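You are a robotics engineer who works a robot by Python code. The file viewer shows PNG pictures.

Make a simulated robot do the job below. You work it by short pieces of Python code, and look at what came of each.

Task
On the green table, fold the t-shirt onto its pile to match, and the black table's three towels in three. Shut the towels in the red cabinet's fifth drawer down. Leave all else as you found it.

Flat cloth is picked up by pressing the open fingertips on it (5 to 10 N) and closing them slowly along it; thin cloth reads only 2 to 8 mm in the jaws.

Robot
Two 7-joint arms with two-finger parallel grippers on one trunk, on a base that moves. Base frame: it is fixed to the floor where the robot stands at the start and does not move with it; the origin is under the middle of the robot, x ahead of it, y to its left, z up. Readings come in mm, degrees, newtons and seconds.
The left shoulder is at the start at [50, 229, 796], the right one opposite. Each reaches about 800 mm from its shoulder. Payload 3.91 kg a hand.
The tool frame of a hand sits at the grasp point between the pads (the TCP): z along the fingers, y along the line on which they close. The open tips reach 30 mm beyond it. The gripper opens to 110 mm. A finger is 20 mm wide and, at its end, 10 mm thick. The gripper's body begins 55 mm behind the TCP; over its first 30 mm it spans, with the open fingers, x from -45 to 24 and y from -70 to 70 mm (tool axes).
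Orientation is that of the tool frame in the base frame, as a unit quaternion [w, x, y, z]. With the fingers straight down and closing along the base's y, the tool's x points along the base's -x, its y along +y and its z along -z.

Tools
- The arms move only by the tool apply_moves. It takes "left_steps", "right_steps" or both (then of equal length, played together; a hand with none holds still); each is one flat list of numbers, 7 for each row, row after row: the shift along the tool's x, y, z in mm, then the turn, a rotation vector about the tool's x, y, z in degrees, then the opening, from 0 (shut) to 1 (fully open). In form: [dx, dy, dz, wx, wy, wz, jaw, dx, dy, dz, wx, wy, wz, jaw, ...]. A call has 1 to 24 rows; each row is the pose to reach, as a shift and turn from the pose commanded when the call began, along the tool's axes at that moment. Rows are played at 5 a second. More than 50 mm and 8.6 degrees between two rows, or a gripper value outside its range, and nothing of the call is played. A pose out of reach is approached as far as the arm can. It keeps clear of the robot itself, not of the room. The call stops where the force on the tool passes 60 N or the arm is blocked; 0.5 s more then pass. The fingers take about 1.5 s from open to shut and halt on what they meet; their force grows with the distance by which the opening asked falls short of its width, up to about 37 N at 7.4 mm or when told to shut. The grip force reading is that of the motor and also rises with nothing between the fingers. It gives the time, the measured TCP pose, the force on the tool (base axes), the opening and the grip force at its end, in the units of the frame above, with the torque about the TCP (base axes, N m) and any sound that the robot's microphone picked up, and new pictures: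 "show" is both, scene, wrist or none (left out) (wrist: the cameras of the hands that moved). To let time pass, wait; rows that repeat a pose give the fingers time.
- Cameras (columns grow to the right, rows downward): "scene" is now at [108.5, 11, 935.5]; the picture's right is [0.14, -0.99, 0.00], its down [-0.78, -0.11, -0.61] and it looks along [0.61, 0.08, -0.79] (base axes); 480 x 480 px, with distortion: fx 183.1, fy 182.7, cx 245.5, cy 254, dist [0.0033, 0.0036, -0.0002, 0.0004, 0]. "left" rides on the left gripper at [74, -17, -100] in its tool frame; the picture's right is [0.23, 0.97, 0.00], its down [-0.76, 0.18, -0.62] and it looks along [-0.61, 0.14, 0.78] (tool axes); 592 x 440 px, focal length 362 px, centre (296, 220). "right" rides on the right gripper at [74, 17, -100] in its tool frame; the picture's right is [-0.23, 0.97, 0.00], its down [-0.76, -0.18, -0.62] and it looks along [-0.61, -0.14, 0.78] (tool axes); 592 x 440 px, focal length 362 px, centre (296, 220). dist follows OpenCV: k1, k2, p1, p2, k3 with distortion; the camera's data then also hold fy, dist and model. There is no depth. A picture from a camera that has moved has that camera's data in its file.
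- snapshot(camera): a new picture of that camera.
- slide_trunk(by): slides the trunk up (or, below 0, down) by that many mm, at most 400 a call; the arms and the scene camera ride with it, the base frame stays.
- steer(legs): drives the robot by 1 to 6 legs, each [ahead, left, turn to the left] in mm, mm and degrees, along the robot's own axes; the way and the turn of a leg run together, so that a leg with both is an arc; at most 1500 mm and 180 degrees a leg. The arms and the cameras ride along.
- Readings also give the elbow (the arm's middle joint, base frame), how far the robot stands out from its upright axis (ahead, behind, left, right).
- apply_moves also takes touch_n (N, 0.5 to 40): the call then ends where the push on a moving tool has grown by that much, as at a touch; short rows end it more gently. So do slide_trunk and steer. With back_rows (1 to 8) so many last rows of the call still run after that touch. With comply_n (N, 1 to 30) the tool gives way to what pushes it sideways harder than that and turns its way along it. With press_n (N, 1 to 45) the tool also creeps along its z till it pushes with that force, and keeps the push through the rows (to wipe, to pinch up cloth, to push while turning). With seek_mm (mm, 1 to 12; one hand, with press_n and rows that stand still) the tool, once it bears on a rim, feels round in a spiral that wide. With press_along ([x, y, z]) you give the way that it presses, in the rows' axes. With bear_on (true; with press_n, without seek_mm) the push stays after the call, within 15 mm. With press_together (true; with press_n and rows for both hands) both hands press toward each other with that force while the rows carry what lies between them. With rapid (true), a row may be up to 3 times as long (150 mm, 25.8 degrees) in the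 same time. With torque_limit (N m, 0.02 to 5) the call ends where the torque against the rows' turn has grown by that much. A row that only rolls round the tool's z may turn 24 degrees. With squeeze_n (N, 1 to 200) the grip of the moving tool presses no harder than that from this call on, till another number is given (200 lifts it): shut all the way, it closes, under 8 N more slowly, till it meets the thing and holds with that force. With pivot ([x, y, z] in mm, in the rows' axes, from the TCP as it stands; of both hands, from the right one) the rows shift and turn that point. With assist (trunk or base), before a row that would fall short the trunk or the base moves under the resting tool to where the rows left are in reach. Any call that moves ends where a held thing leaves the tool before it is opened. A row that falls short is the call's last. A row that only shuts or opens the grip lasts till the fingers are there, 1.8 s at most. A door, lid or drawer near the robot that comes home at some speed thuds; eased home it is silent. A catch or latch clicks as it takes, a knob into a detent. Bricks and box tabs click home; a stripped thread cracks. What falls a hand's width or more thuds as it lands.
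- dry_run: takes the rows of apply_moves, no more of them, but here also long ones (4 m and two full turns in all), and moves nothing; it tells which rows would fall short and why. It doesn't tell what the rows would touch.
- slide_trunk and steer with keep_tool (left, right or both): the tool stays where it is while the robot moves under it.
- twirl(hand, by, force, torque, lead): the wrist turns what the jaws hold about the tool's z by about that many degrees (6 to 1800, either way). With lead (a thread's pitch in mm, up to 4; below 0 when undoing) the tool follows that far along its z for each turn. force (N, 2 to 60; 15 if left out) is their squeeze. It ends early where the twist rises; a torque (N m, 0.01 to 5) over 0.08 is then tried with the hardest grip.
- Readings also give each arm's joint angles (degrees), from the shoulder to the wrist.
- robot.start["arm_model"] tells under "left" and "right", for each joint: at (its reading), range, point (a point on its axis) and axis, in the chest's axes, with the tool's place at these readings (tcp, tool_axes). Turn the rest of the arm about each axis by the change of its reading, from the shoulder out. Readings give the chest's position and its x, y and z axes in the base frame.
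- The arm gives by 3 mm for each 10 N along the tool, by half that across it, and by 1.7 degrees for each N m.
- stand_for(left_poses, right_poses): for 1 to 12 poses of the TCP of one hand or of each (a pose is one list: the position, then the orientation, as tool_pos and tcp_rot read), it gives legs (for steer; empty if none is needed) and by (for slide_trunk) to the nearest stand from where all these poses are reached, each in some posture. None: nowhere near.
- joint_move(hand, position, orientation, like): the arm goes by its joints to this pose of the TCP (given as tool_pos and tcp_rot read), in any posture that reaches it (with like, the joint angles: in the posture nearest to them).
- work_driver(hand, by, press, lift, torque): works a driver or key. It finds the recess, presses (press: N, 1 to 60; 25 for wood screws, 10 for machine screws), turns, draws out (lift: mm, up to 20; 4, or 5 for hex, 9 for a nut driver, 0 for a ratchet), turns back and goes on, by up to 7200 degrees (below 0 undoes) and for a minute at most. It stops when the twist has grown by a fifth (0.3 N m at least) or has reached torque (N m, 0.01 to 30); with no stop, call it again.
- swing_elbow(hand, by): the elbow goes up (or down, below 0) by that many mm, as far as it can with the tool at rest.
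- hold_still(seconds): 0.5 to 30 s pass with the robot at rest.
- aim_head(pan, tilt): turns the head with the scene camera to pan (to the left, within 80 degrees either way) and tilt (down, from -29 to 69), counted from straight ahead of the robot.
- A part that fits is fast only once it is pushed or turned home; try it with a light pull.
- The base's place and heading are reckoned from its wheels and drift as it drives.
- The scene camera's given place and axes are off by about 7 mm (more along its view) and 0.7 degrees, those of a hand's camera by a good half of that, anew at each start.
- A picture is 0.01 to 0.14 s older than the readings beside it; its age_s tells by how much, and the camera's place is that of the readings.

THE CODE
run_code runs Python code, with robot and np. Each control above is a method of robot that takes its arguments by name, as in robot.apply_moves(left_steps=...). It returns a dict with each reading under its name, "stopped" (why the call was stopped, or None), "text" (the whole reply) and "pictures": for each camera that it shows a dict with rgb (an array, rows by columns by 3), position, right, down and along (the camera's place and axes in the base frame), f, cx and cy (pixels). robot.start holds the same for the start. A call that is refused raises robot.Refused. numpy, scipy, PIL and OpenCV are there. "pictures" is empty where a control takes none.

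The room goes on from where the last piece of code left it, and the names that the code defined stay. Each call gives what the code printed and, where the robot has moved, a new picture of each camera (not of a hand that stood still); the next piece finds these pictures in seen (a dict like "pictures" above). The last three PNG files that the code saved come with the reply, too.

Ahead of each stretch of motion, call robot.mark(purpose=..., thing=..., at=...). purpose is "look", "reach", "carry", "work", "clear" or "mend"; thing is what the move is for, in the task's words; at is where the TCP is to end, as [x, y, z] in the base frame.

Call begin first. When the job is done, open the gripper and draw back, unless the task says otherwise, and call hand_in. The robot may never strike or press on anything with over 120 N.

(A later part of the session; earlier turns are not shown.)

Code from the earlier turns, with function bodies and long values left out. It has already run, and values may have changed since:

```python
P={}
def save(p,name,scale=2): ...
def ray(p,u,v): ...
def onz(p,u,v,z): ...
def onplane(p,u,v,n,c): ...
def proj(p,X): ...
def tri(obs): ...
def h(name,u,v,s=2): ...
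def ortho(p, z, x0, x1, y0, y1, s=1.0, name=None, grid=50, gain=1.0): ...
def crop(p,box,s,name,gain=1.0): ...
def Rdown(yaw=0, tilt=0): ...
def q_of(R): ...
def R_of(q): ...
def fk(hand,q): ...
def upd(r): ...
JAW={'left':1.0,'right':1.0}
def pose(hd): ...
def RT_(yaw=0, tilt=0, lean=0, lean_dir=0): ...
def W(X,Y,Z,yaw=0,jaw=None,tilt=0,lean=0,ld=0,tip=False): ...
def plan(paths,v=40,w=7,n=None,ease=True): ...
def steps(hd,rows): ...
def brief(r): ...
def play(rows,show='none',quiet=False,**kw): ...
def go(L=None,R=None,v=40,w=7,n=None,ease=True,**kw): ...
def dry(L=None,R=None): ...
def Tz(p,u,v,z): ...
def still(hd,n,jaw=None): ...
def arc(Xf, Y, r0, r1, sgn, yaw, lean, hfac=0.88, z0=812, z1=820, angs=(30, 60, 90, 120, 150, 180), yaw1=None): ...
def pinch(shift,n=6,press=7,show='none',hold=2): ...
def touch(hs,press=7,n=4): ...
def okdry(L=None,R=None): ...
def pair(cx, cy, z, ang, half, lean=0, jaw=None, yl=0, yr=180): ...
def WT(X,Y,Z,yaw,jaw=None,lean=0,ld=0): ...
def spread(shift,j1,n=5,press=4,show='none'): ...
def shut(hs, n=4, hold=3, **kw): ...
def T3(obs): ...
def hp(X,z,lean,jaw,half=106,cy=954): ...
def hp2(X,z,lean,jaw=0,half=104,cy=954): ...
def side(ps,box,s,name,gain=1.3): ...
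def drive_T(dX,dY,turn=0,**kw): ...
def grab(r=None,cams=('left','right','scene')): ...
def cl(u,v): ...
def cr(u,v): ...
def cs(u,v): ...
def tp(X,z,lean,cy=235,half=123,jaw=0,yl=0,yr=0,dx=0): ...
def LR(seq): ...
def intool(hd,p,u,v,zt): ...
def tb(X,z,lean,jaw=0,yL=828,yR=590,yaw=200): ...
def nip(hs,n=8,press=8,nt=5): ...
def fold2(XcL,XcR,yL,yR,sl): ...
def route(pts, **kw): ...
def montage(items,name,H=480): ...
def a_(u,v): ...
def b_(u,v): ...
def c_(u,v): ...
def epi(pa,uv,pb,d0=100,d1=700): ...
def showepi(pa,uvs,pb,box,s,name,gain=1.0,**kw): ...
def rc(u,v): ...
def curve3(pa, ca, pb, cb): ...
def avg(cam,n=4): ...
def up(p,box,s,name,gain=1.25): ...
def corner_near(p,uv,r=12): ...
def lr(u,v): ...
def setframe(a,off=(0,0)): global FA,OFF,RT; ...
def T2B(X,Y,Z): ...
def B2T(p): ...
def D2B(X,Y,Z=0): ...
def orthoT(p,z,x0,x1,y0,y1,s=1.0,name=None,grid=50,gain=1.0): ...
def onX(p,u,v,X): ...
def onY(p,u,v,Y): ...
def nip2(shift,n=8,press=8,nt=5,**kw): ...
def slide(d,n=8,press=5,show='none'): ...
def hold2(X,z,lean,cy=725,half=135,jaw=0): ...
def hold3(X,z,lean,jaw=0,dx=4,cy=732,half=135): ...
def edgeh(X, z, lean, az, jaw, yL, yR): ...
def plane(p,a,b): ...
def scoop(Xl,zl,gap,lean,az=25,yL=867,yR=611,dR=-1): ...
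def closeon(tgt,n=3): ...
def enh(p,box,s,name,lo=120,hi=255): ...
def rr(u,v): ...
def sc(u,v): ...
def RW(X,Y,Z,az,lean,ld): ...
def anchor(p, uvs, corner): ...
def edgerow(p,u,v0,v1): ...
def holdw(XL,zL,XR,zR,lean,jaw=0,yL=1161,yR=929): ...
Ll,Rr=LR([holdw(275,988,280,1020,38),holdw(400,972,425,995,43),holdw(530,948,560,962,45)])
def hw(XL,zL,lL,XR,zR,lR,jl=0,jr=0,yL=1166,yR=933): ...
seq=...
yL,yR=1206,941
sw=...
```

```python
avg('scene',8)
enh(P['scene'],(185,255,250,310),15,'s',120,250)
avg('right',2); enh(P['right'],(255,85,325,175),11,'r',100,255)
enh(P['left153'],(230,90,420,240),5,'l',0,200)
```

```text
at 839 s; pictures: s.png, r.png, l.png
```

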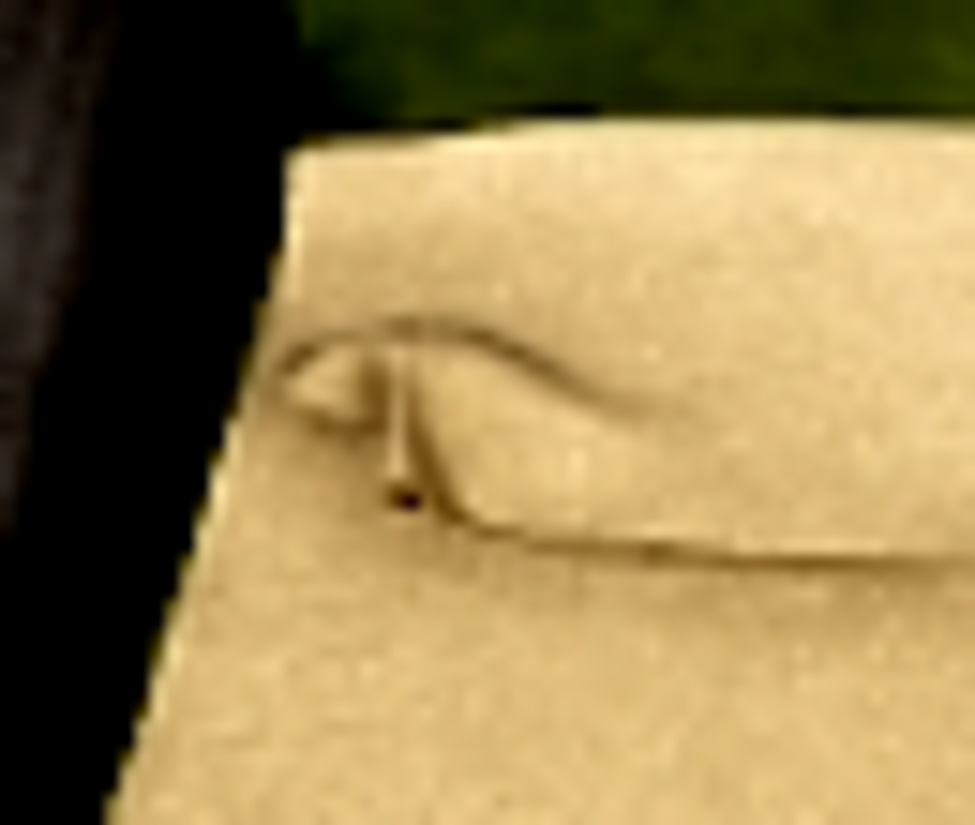

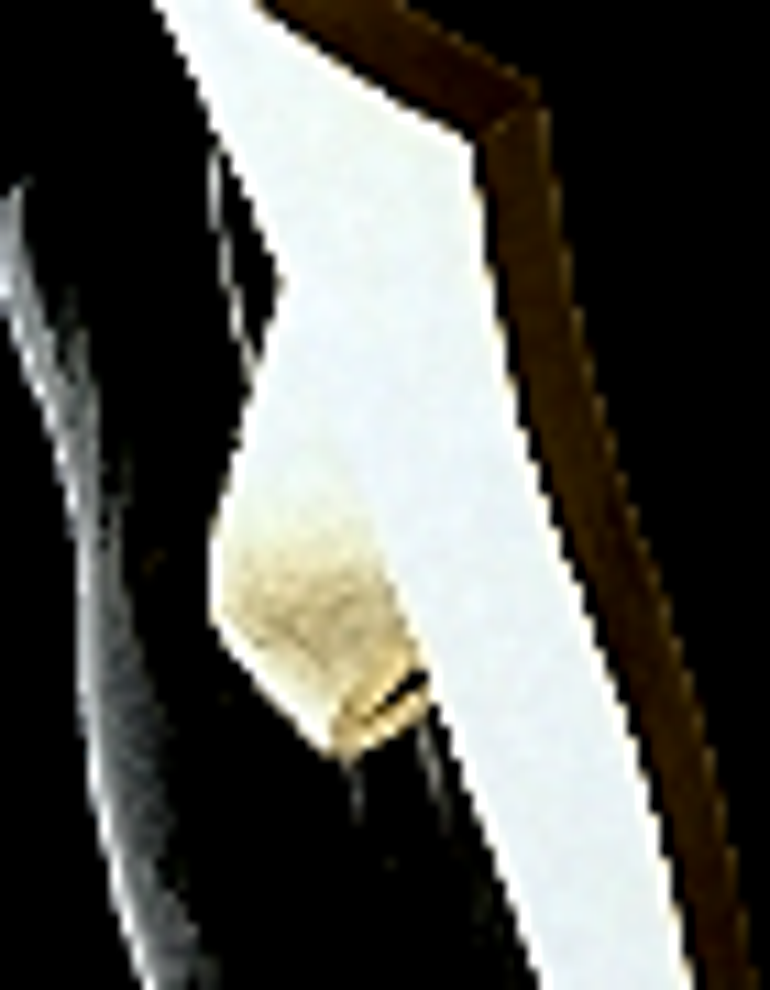

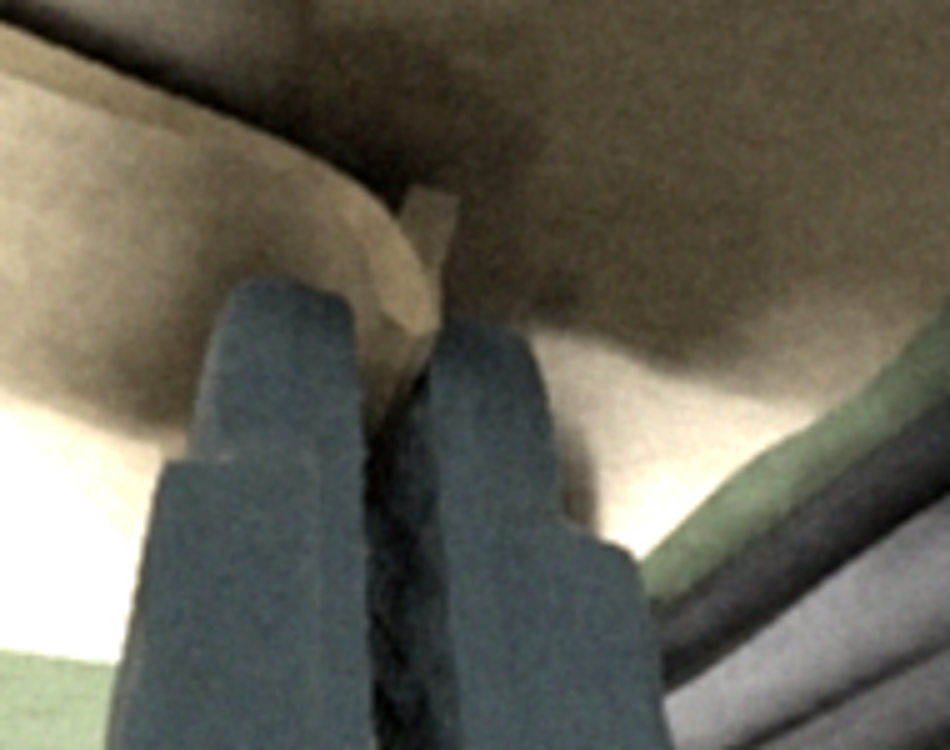

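```python
print(T3([(P['right'],285.5,153),(P['scene'],185+402/15,255+400/15+3)]),T3([(P['right'],274.5,138),(P['scene'],185+420/15,255+345/15+3)]))
Ll=[edgeh(200,850,70,18,0.38,1212,941)[0],WT(300,1188,890,-45,0.33,lean=42),WT(398,1172,868,0,0.3,lean=18)]
if okdry(Ll):
    robot.mark(purpose='mend',thing='white towel, tucked corner',at=[float(x) for x in Ll[-1][0]])
    r=go(L=Ll,v=26,w=7,show='both'); grab(r); avg('left',3)
    up(P['left'],(180,0,460,260),3.6,'l',1.0)
```

```text
(array([ 400., 1170.,  830.]), [10.5, 10.5]) (array([ 418., 1164.,  836.]), [5.0, 5.0])
left T [ 181.8 1216.7  869.2] F [0.3, 1.8, -2.8] gap 41.0 grip 0.1 q [  50   65 -115  144  -44  -73   21] elb [  17. 1548. 1039.]
right T [165.3 915.7 803.1] F [0.5, -0.5, 0.3] gap 46.0 grip 0.0 q [  45   51 -125  122  -74  -77   31] elb [ 50. 589. 984.]
t 840.4 stopped: None ['left hand out of reach, approached as far as the arm can: row 5 (row 5: joint 4 at its end (1 is at the shoulder); short by 12.0 mm and 6.0 degrees)', "left joints allow a turn about the tool's z of: [200.0, -160.0]", 'stops so far: 2']
pics 155
at 840 s; pictures: scene, left, l.png
```

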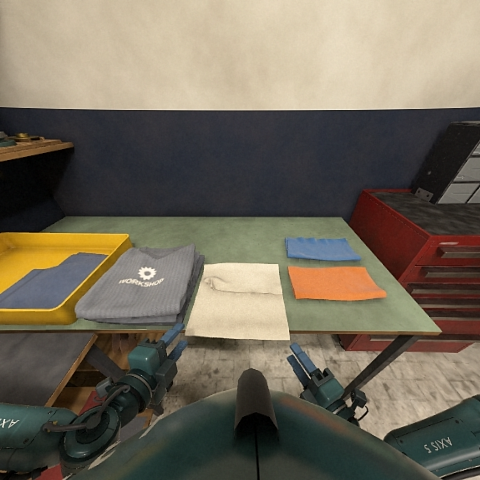

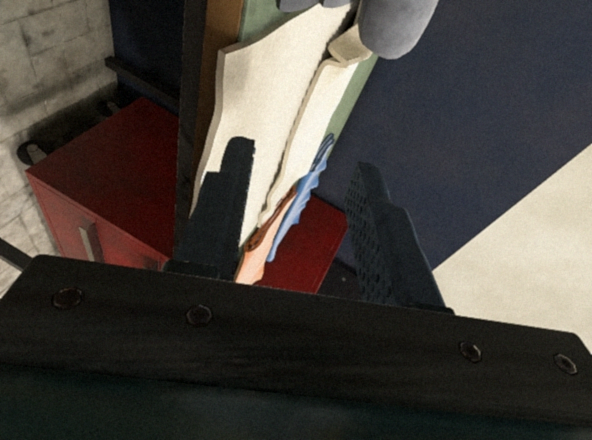

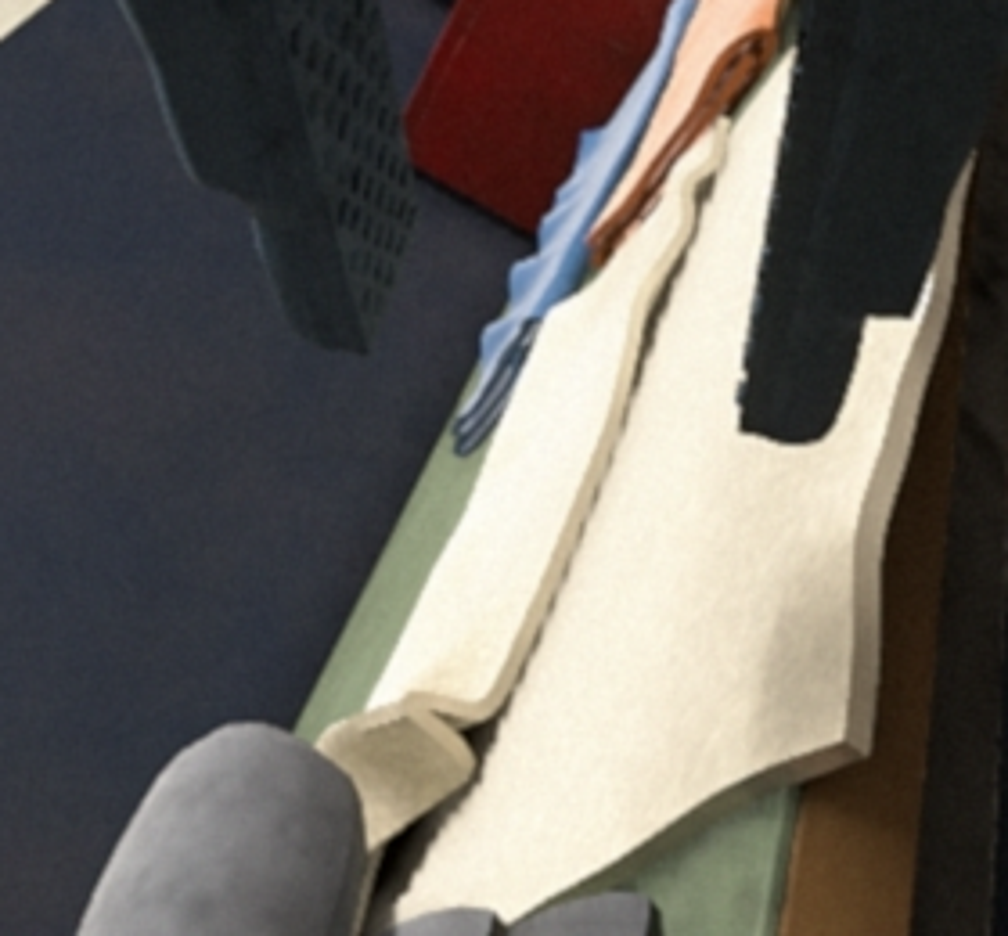

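```python
JAW['left']=0.37
Ll=[WT(305,1192,882,-55,0.33,lean=46),WT(398,1172,868,0,0.3,lean=18)]
if okdry(Ll):
    r=go(L=Ll,v=26,w=7,show='both'); grab(r); avg('left',3)
    up(P['left'],(180,0,460,260),3.6,'l',1.0)
```

```text
left hand would fall short: row 1 (row 1: joint 4 at its end (1 is at the shoulder); short by 95.0 mm and 37.0 degrees; another posture of the arm reaches the last pose; with assist the robot looks for a place from which the rows are in reach)
at 840 s; pictures: scene
```

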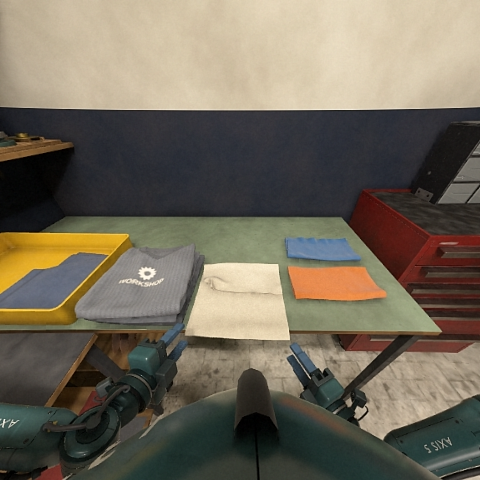

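```python
Ll=[edgeh(275,866,68,15,0.35,1200,941)[0],WT(345,1182,885,-50,0.32,lean=44),WT(398,1172,868,0,0.3,lean=18)]
if okdry(Ll):
    r=go(L=Ll,v=26,w=7,show='both'); grab(r); avg('left',3)
    up(P['left'],(180,0,460,260),3.6,'l',1.0)
```

```text
left T [ 388.3 1172.   896.2] F [-0.8, 0.5, -0.5] gap 35.0 grip 0.0 q [ 65  30 -67  96  54 -91  58] elb [ 162. 1417. 1029.]
right T [165.4 915.7 803.2] F [0.2, -0.4, 0.3] gap 46.0 grip 0.1 q [  45   51 -125  122  -74  -77   31] elb [ 50. 588. 984.]
t 844.9 stopped: None ["left joints allow a turn about the tool's z of: [240.0, -170.0]", 'stops so far: 2']
pics 156
at 845 s; pictures: scene, left, l.png
```

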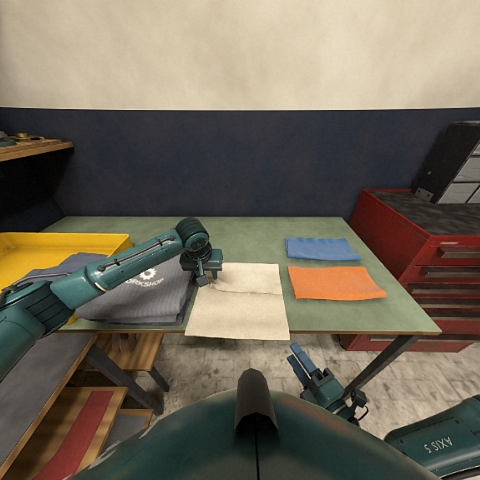

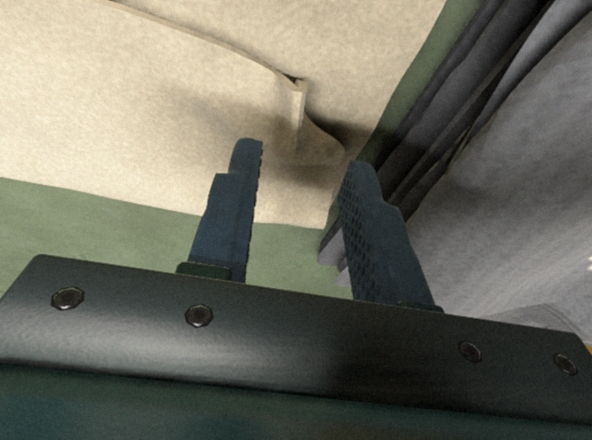

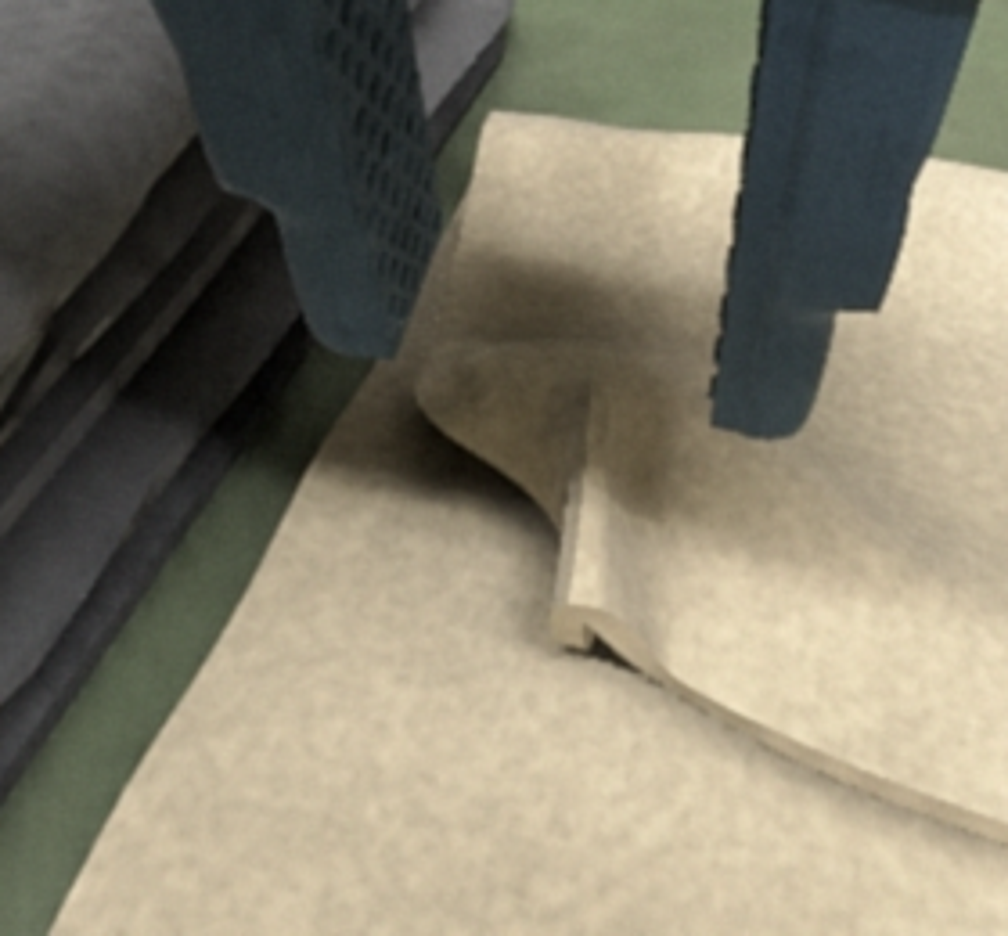

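```python
a=T3([(P['left'],299,89),(P['left155'],346,65.6)]); b=T3([(P['left'],460-590/3.6,260-470/3.6),(P['left155'],460-345/3.6,260-722/3.6)]); print(a,b)
print(Tz(P['left'],460-585/3.6,260-652/3.6,806),Tz(P['left'],460-305/3.6,260-470/3.6,804))
A=a[0]
if abs(A[0]-400)<20 and abs(A[1]-1170)<12:
    r=go(L=[WT(A[0]+16,A[1]+1,845,0,0.26,lean=14),WT(A[0]+17,A[1]+1,A[2]-9,0,0.22,lean=12)],v=14,quiet=True)
    r=shut(['left'],n=2,hold=4,squeeze_n=6)
    r=go(L=[WT(A[0]+8,A[1]+6,A[2]+22,0,0,lean=12)],v=10,show='both'); grab(r); avg('left',3)
    up(P['left'],(180,0,460,260),3.6,'l',1.0)
```

```text
(array([ 386., 1167.,  831.]), [1.3, 1.3]) (array([ 402., 1170.,  840.]), [0.5, 0.5])
[ 399.5 1168.3  806. ] [ 421.4 1219.8  804. ]
left T [ 397.3 1168.1  851.4] F [-0.2, 0.2, -0.1] gap 4.6 grip 17.2 q [ 62  26 -68  86  55 -89  53] elb [ 165. 1398. 1014.]
right T [165.4 915.7 803.1] F [0.3, -0.5, 0.1] gap 46.0 grip 0.1 q [  45   51 -125  122  -74  -77   31] elb [ 50. 588. 984.]
t 847.8 stopped: None ["left joints allow a turn about the tool's z of: [230.0, -170.0]", 'stops so far: 2']
left T [ 386.8 1172.5  882. ] F [-0.2, 0.1, -0.1] gap 5.3 grip 7.4 q [ 64  28 -67  91  57 -93  55] elb [ 165. 1406. 1024.]
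right T [165.4 915.7 803.1] F [0.3, -0.4, 0.1] gap 46.0 grip 0.1 q [  45   51 -125  122  -74  -77   31] elb [ 50. 588. 984.]
t 849.1 stopped: None ["left joints allow a turn about the tool's z of: [230.0, -170.0]", 'stops so far: 2']
pics 157
at 849 s; pictures: scene, left, l.png
```

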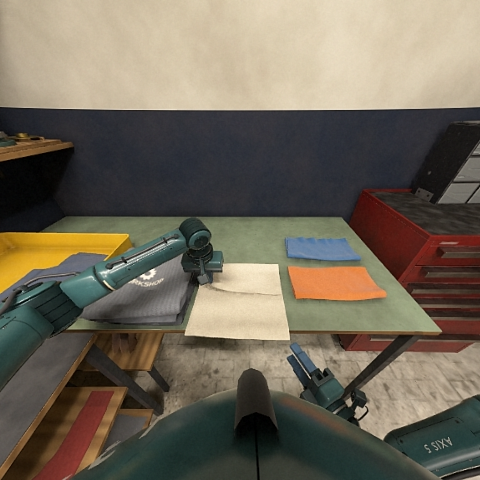

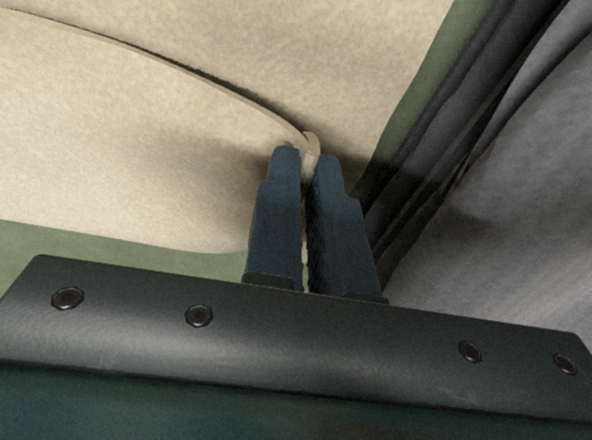

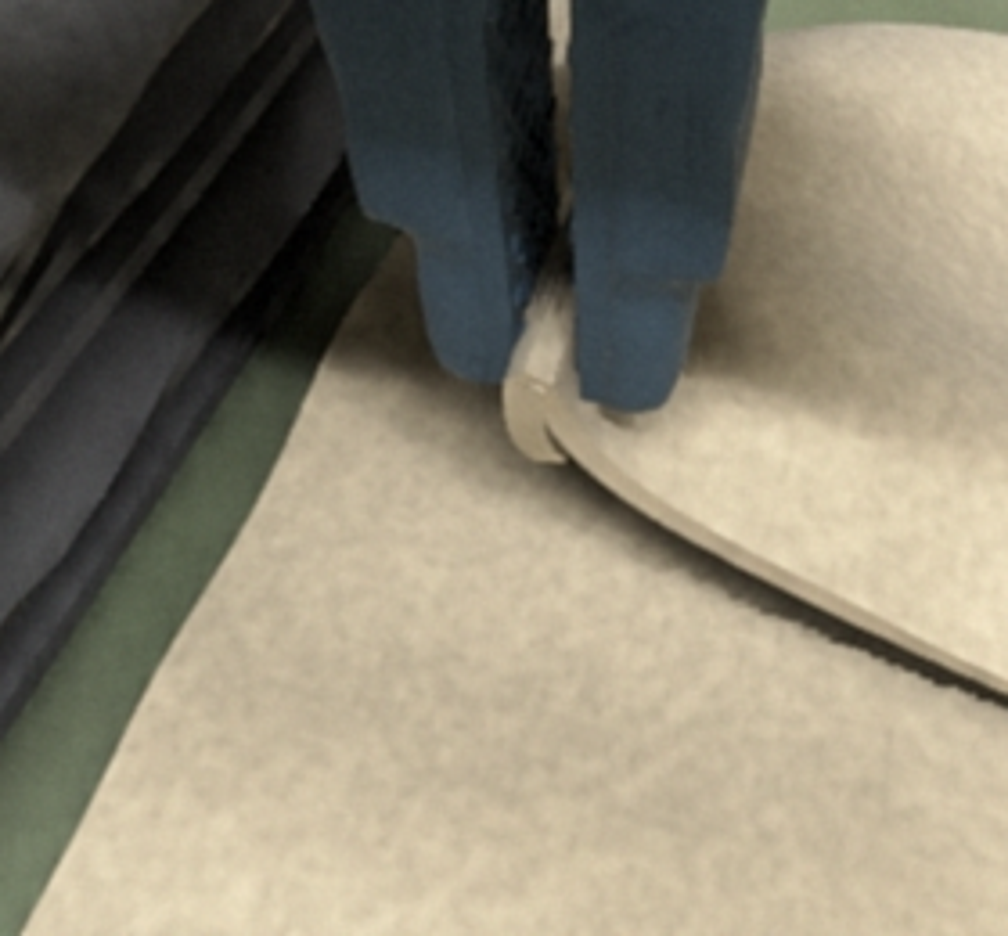

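```python
r=go(L=[WT(399,1184,834,0,0,lean=6),WT(400,1180,823,0,0,lean=4),WT(400,1167,818,0,0,lean=3),WT(400,1157,814,0,0,lean=2)],v=6,show='wrist'); grab(r,cams=('left',)); avg('left',3)
up(P['left'],(180,0,460,260),3.6,'l',1.1)
```

```text
left T [ 398.9 1156.9  845.2] F [-0.4, 1.2, 1.8] gap 5.3 grip 8.3 q [ 64  21 -68  75  62 -93  48] elb [ 179. 1369. 1020.]
right T [165.1 915.8 803.2] F [0.2, -0.6, 0.3] gap 46.0 grip 0.1 q [  44   51 -125  122  -74  -77   31] elb [ 50. 589. 985.]
t 852.0 stopped: None ["left joints allow a turn about the tool's z of: [220.0, -170.0]", 'stops so far: 2']
pics 158
at 852 s; pictures: scene, left, l.png
```

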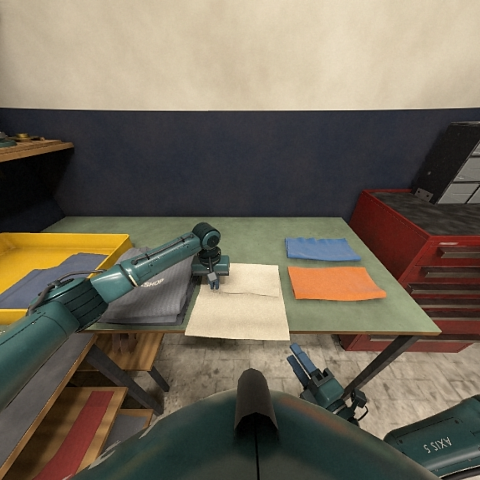

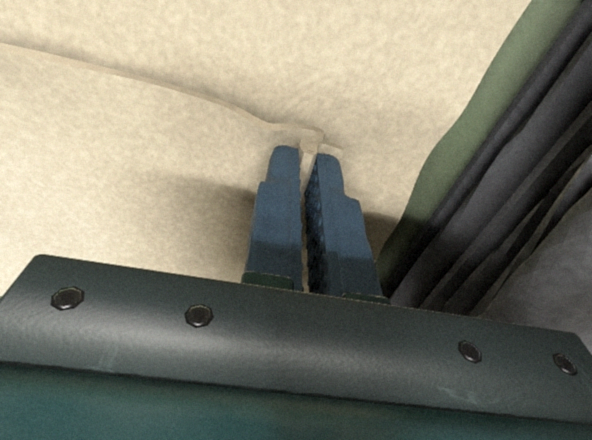

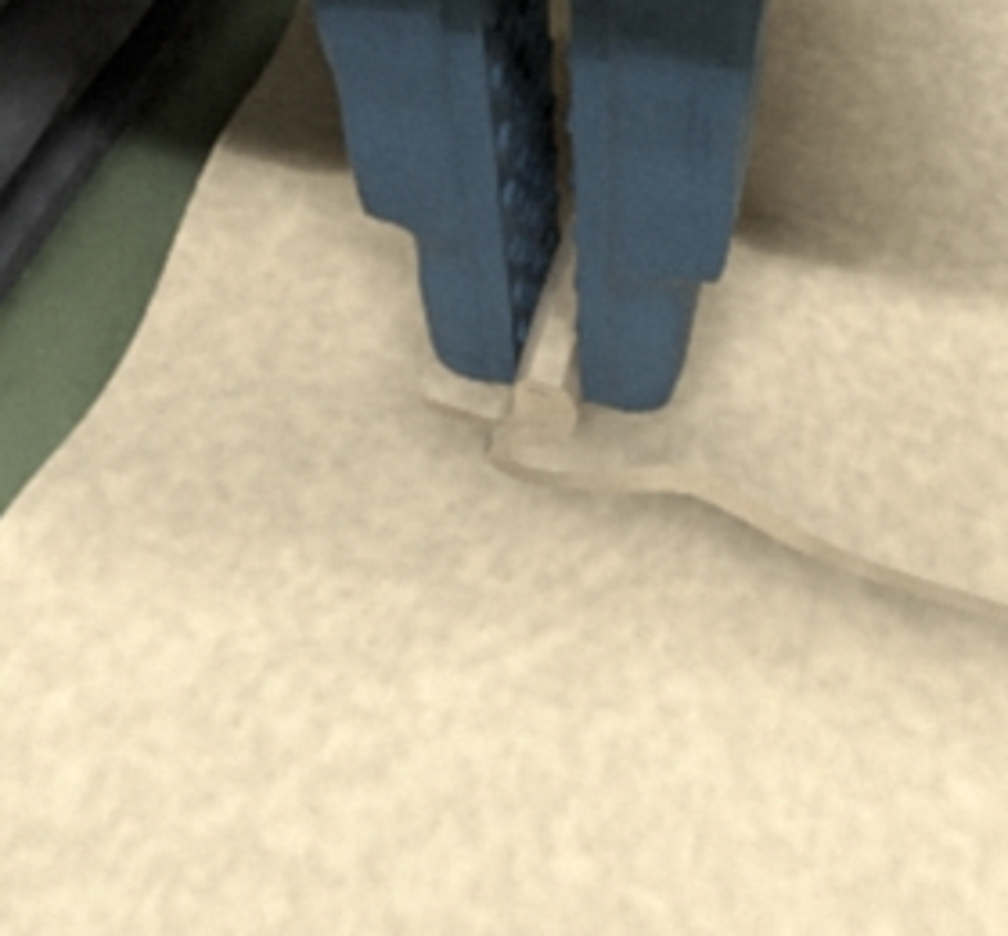

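```python
p,R0=pose('left'); d=D2B(-3,28,0)
rows={'left':[(p,R0,0.0)]*2+[(p+d*u,R0,0.05+0.27*u) for u in np.linspace(0.12,1,8)]}
r=play(rows,press_n=4,squeeze_n=200)
r=go(L=[WT(392,1187,835,0,0.32,lean=6),WT(372,1190,868,-8,0.34,lean=18)],v=16,show='both'); grab(r); avg('left',3); avg('scene',3)
up(P['left'],(150,0,480,260),3.2,'l',1.0); orthoT(P['scene'],812,150,800,700,1400,1.3,'o',50)
```

```text
left T [ 396.5 1184.7  836.4] F [-0.5, -1.1, 2.3] gap 33.1 grip 0.7 q [ 63  25 -68  77  62 -92  46] elb [ 169. 1391. 1016.]
right T [165.3 915.6 803.1] F [0.2, -0.4, 0.2] gap 46.0 grip 0.0 q [  44   51 -125  122  -74  -77   31] elb [ 50. 589. 985.]
t 854.7 stopped: None ["left joints allow a turn about the tool's z of: [220.0, -170.0]", 'stops so far: 2']
left T [ 362.6 1190.2  895.4] F [-0.5, 0.2, -0.4] gap 35.7 grip 0.0 q [ 63  35 -68 103  54 -92  52] elb [ 146. 1440. 1029.]
right T [165.3 915.7 803.2] F [0.2, -0.5, 0.2] gap 46.0 grip 0.2 q [  44   51 -125  122  -74  -77   31] elb [ 50. 589. 985.]
t 856.2 stopped: None ["left joints allow a turn about the tool's z of: [230.0, -150.0]", 'stops so far: 2']
pics 159
at 856 s; pictures: scene, left, l.png, o.png
```

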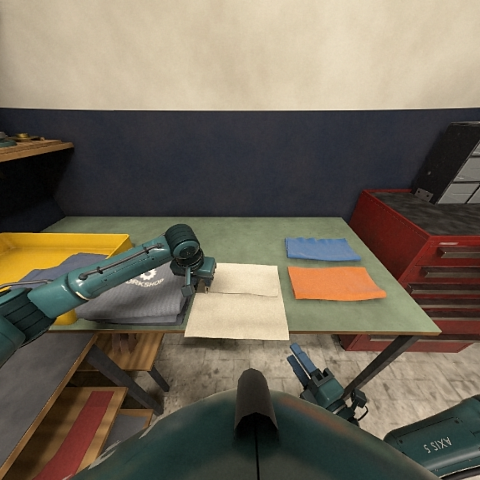

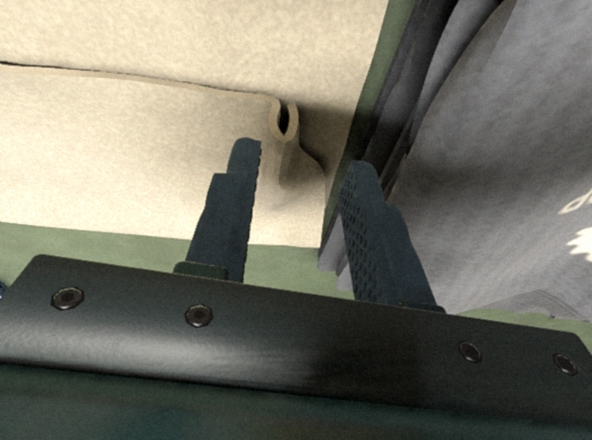

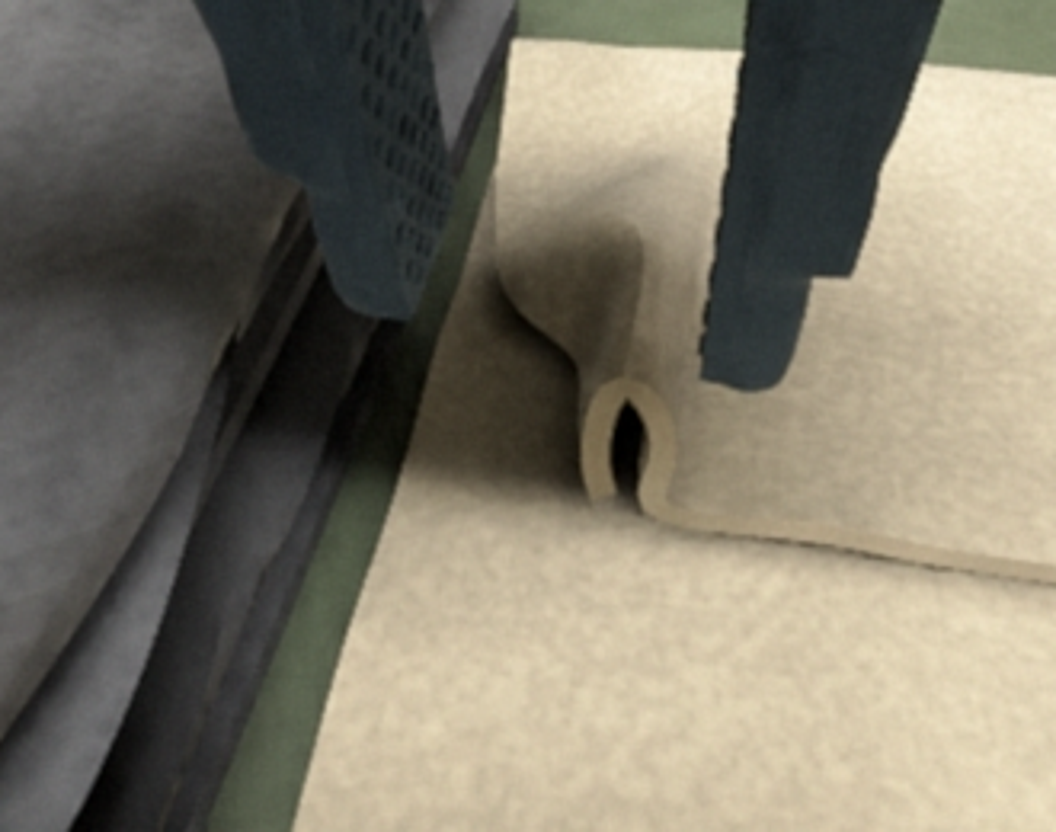

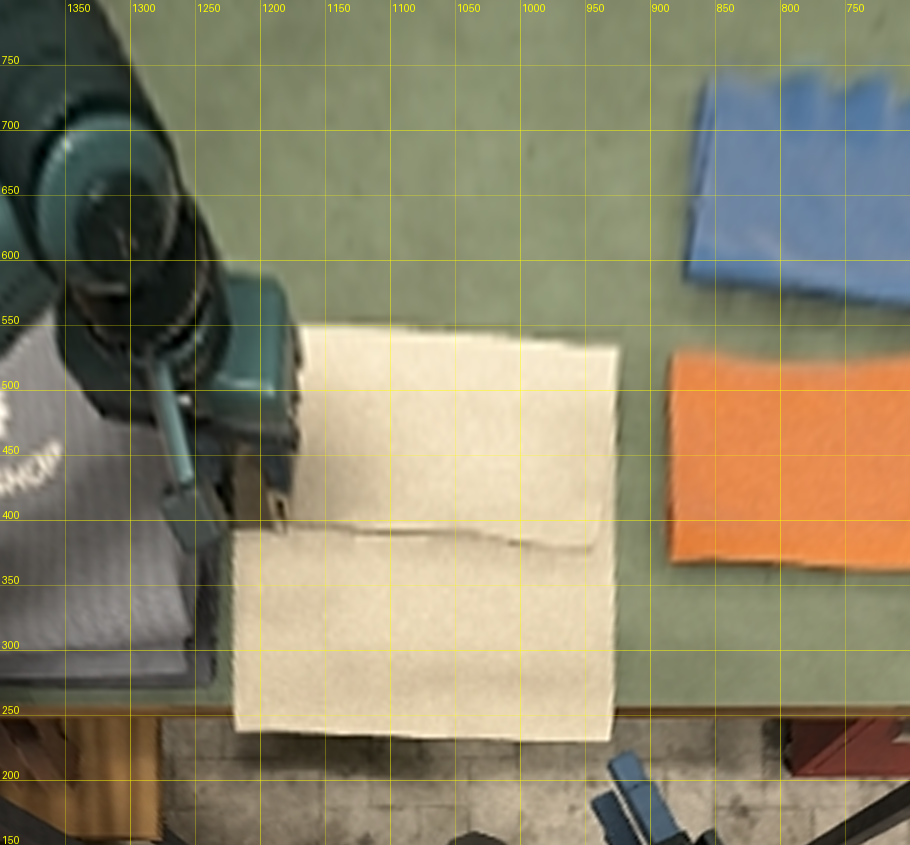

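```python
f=Tz(P['left'],291,103.8,805); print('foot',f, 'apex',onX(P['left'],283.8,139.7,f[0]-3),onX(P['left'],283.8,139.7,f[0]+3))
print('edge',Tz(P['left'],480-405/3.2,260-460/3.2,804),'crease corner',Tz(P['left'],480-513/3.2,260-40/3.2,808),'ridge end',Tz(P['left'],480-635/3.2,260-240/3.2,828))
Ll=[WT(378,1196,868,-35,0.2,lean=14),WT(388,1204,862,-62,0.1,lean=10),WT(396,1208,845,-85,0.0,lean=6),WT(398,1208,822,-90,0.0,lean=4)]
Rr=[edgeh(205,836,82,22,0.15,yL,940)[1],edgeh(290,862,62,12,0.05,yL,965)[1],WT(375,995,860,90,0.0,lean=32),WT(420,1005,818,90,0.0,lean=12)]
print(okdry(Ll,Rr))
```

```text
foot [ 389.7 1187.5  805. ] apex [ 387. 1185.  836.] [ 393. 1185.  830.]
edge [ 395.6 1223.6  804. ] crease corner [ 542.2 1224.6  808. ] ridge end [ 432.3 1185.5  828. ]
True
at 856 s; pictures: scene
```

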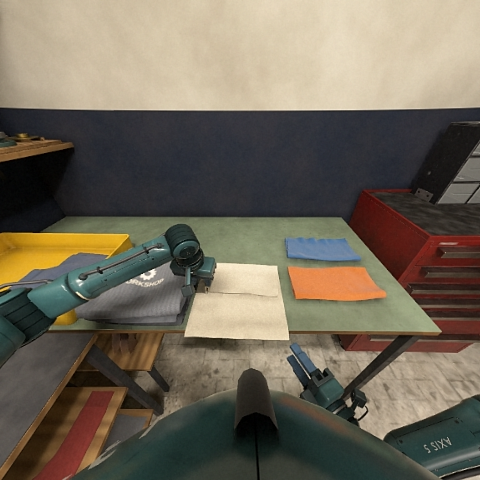

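```python
robot.mark(purpose='mend',thing='white towel, tucked corner',at=[float(x) for x in Ll[-1][0]])
r=go(Ll,Rr,v=22,w=7,quiet=True)
r=play({'right':still('right',4)},press_n=6,bear_on=True,quiet=True)
r=go(L=[WT(399,1188,821,-90,0,lean=4),WT(400,1172,818,-90,0,lean=4)],v=9,show='both'); grab(r); avg('left',3)
save(P['left'],'l',1.8)
```

```text
left T [ 398.  1172.5  847.8] F [-0.5, 0.4, 0.1] gap 0.0 grip 28.7 q [ 70  25 -78  78  69 -87 -39] elb [ 181. 1392. 1046.]
right T [ 416.6 1004.8  834. ] F [-0.5, -1.3, 5.6] gap 0.0 grip 28.7 q [ 72  14 -84  72  62 -80 -31] elb [ 202.  763. 1047.]
t 862.9 stopped: None ["left joints allow a turn about the tool's z of: [130.0, -260.0]", 'stops so far: 2']
pics 160
at 863 s; pictures: scene, right, left, l.png
```

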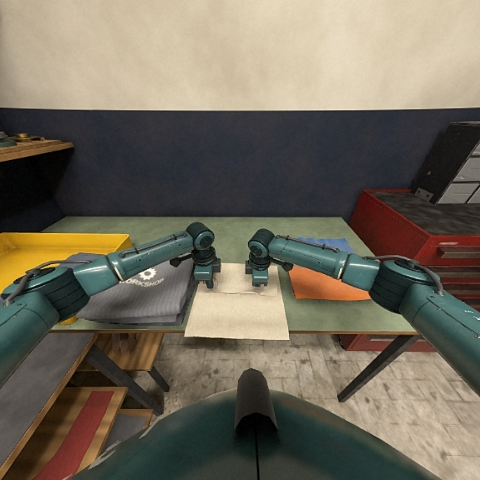

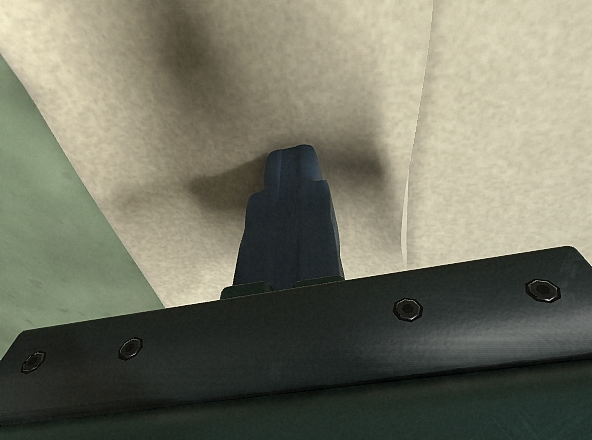

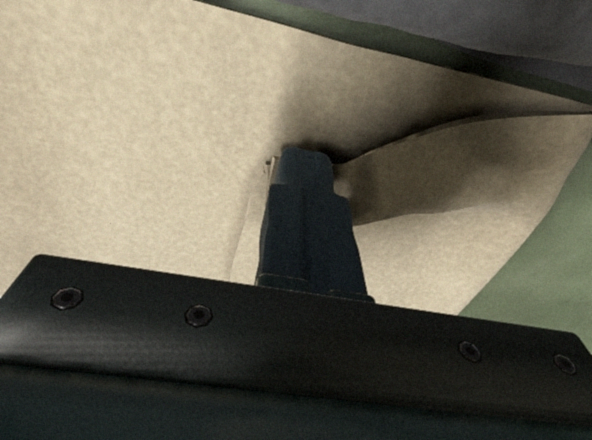

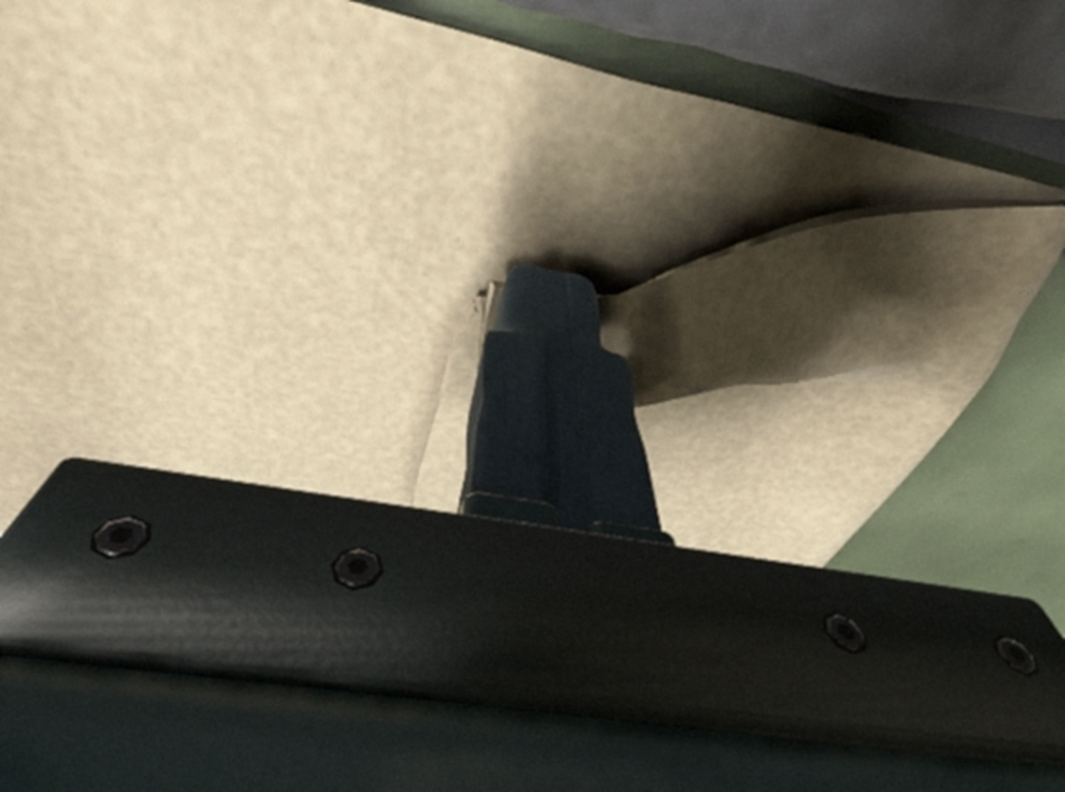

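```python
p,R0=pose('left')
rows={'left':[(p+D2B(0,-2,0),R0,0.0),(p+D2B(0,-4,0),R0,0.0)]+[(p+D2B(0,-4,0),R0,0.0)]*4+[(p+D2B(-4*u,-4+46*u,0),R0,0.0) for u in np.linspace(0.1,1,10)]}
r=play(rows,press_n=4,show='both'); grab(r); avg('left',3); avg('scene',3)
save(P['left'],'l',1.8); orthoT(P['scene'],812,150,800,700,1400,1.3,'o',50)
```

```text
left T [ 395.2 1211.6  832.9] F [-0.7, -4.9, 4.1] gap 0.0 grip 29.1 q [ 68  31 -77  80  68 -85 -42] elb [ 165. 1419. 1041.]
right T [ 417.  1005.3  834. ] F [-1.1, -0.2, 5.6] gap 0.0 grip 29.6 q [ 72  14 -84  71  62 -80 -31] elb [ 202.  763. 1047.]
t 866.5 stopped: None ["left joints allow a turn about the tool's z of: [130.0, -270.0]", 'stops so far: 2']
pics 161
at 867 s; pictures: scene, left, l.png, o.png
```

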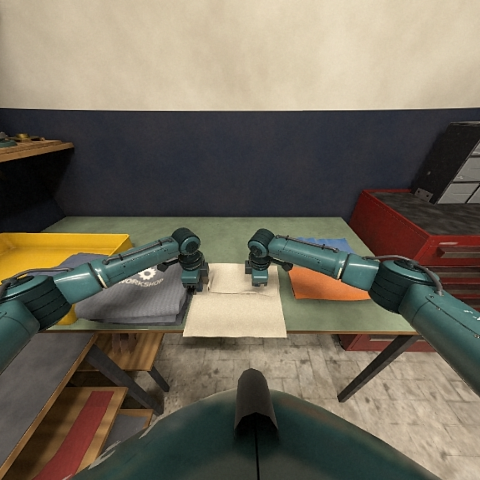

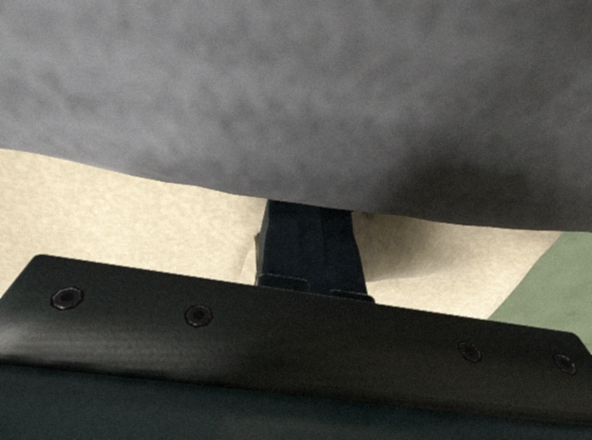

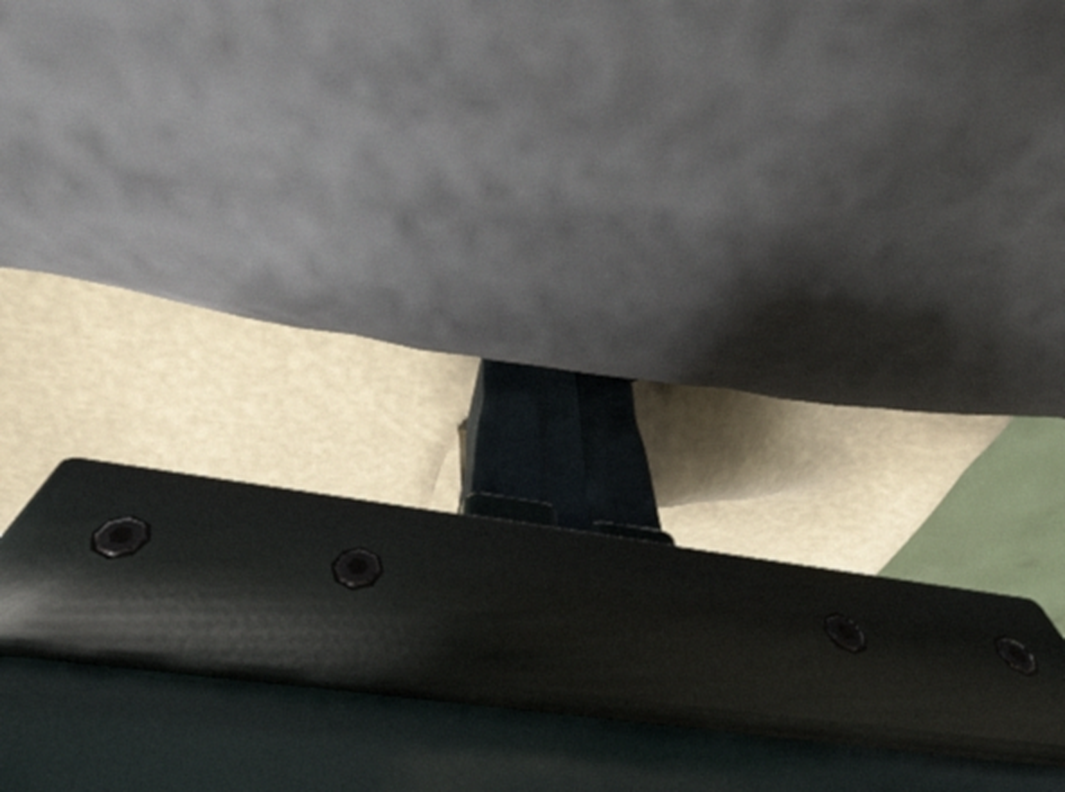

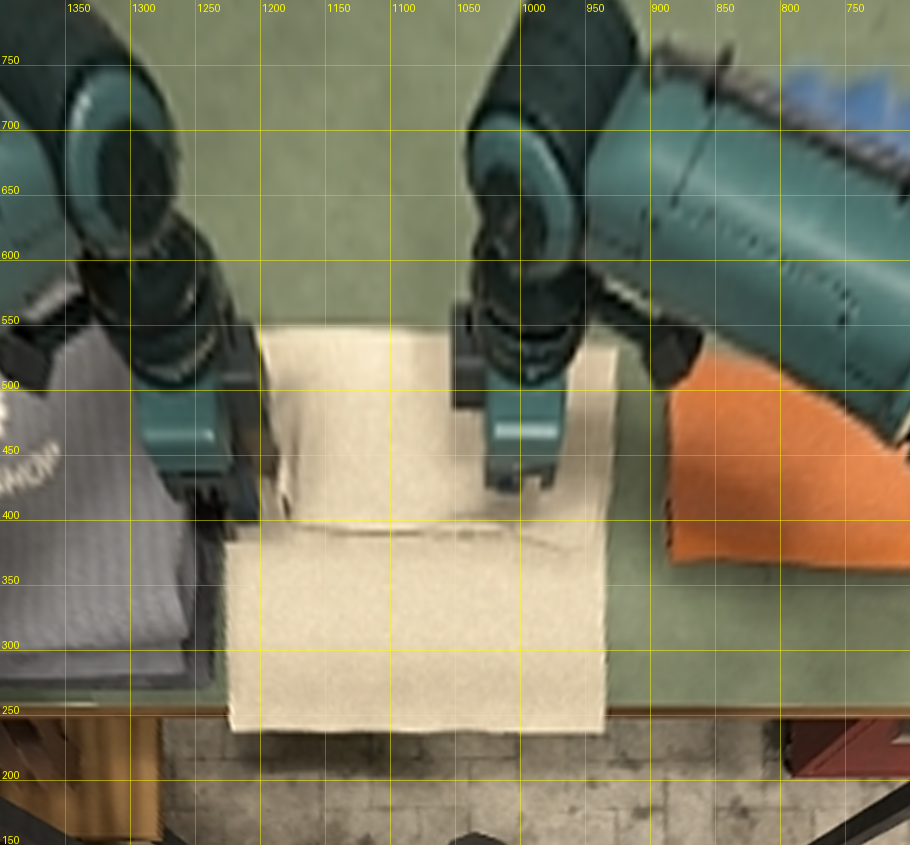

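```python
robot.mark(purpose='work',thing='white towel',at=[float(x) for x in pose('left')[0]+D2B(-17,-12)])
r=slide({'left':(-17,-13),'right':(-19,-10)},n=6,press=4)
yL,yR=1198,938
sw=[(WT(372,1197,850,-90,0.1,lean=16),WT(390,985,850,90,0.1,lean=20)),(WT(320,1192,870,-90,0.25,lean=46),WT(320,960,870,90,0.25,lean=46)),edgeh(255,856,66,14,0.36,yL,yR),edgeh(202,826,78,23,0.42,yL+6,yR-6),edgeh(190,796,86,25,0.42,yL+14,yR-14)]
if okdry(*LR(sw)):
    robot.mark(purpose='reach',thing='white towel, near corners',at=[float(x) for x in sw[-1][0][0]])
    r=go(*LR(sw),v=22,w=7,show='both'); grab(r); avg('scene',3)
    orthoT(P['scene'],812,150,800,700,1400,1.3,'o',50); save(P['left'],'l',1.5); save(P['right'],'r',1.5)
```

```text
left T [ 378.9 1201.1  832.9] F [1.3, 0.4, 4.9] gap 0.0 grip 28.9 q [ 67  32 -78  85  67 -86 -38] elb [ 162. 1422. 1038.]
right T [398.7 995.7 834. ] F [1.7, 1.3, 5.3] gap 0.0 grip 29.3 q [ 71  18 -84  79  62 -80 -28] elb [ 196.  743. 1044.]
t 868.2 stopped: None ["left joints allow a turn about the tool's z of: [130.0, -270.0]", "right joints allow a turn about the tool's z of: [250.0, -150.0]", 'stops so far: 2']
left T [ 161.5 1224.9  796.6] F [0.3, 2.6, -3.7] gap 45.6 grip 0.0 q [  27   63 -106  119  -87  -65   38] elb [ -25. 1542.  997.]
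right T [162.1 909.4 796.1] F [0.7, -0.2, 0.2] gap 45.6 grip 0.1 q [  42   51 -124  119  -77  -78   32] elb [ 43. 588. 980.]
t 872.1 stopped: None ["left joints allow a turn about the tool's z of: [210.0, -130.0]", "right joints allow a turn about the tool's z of: [140.0, -210.0]", 'stops so far: 2']
pics 162
at 872 s; pictures: scene, right, left, o.png, l.png, r.png
```

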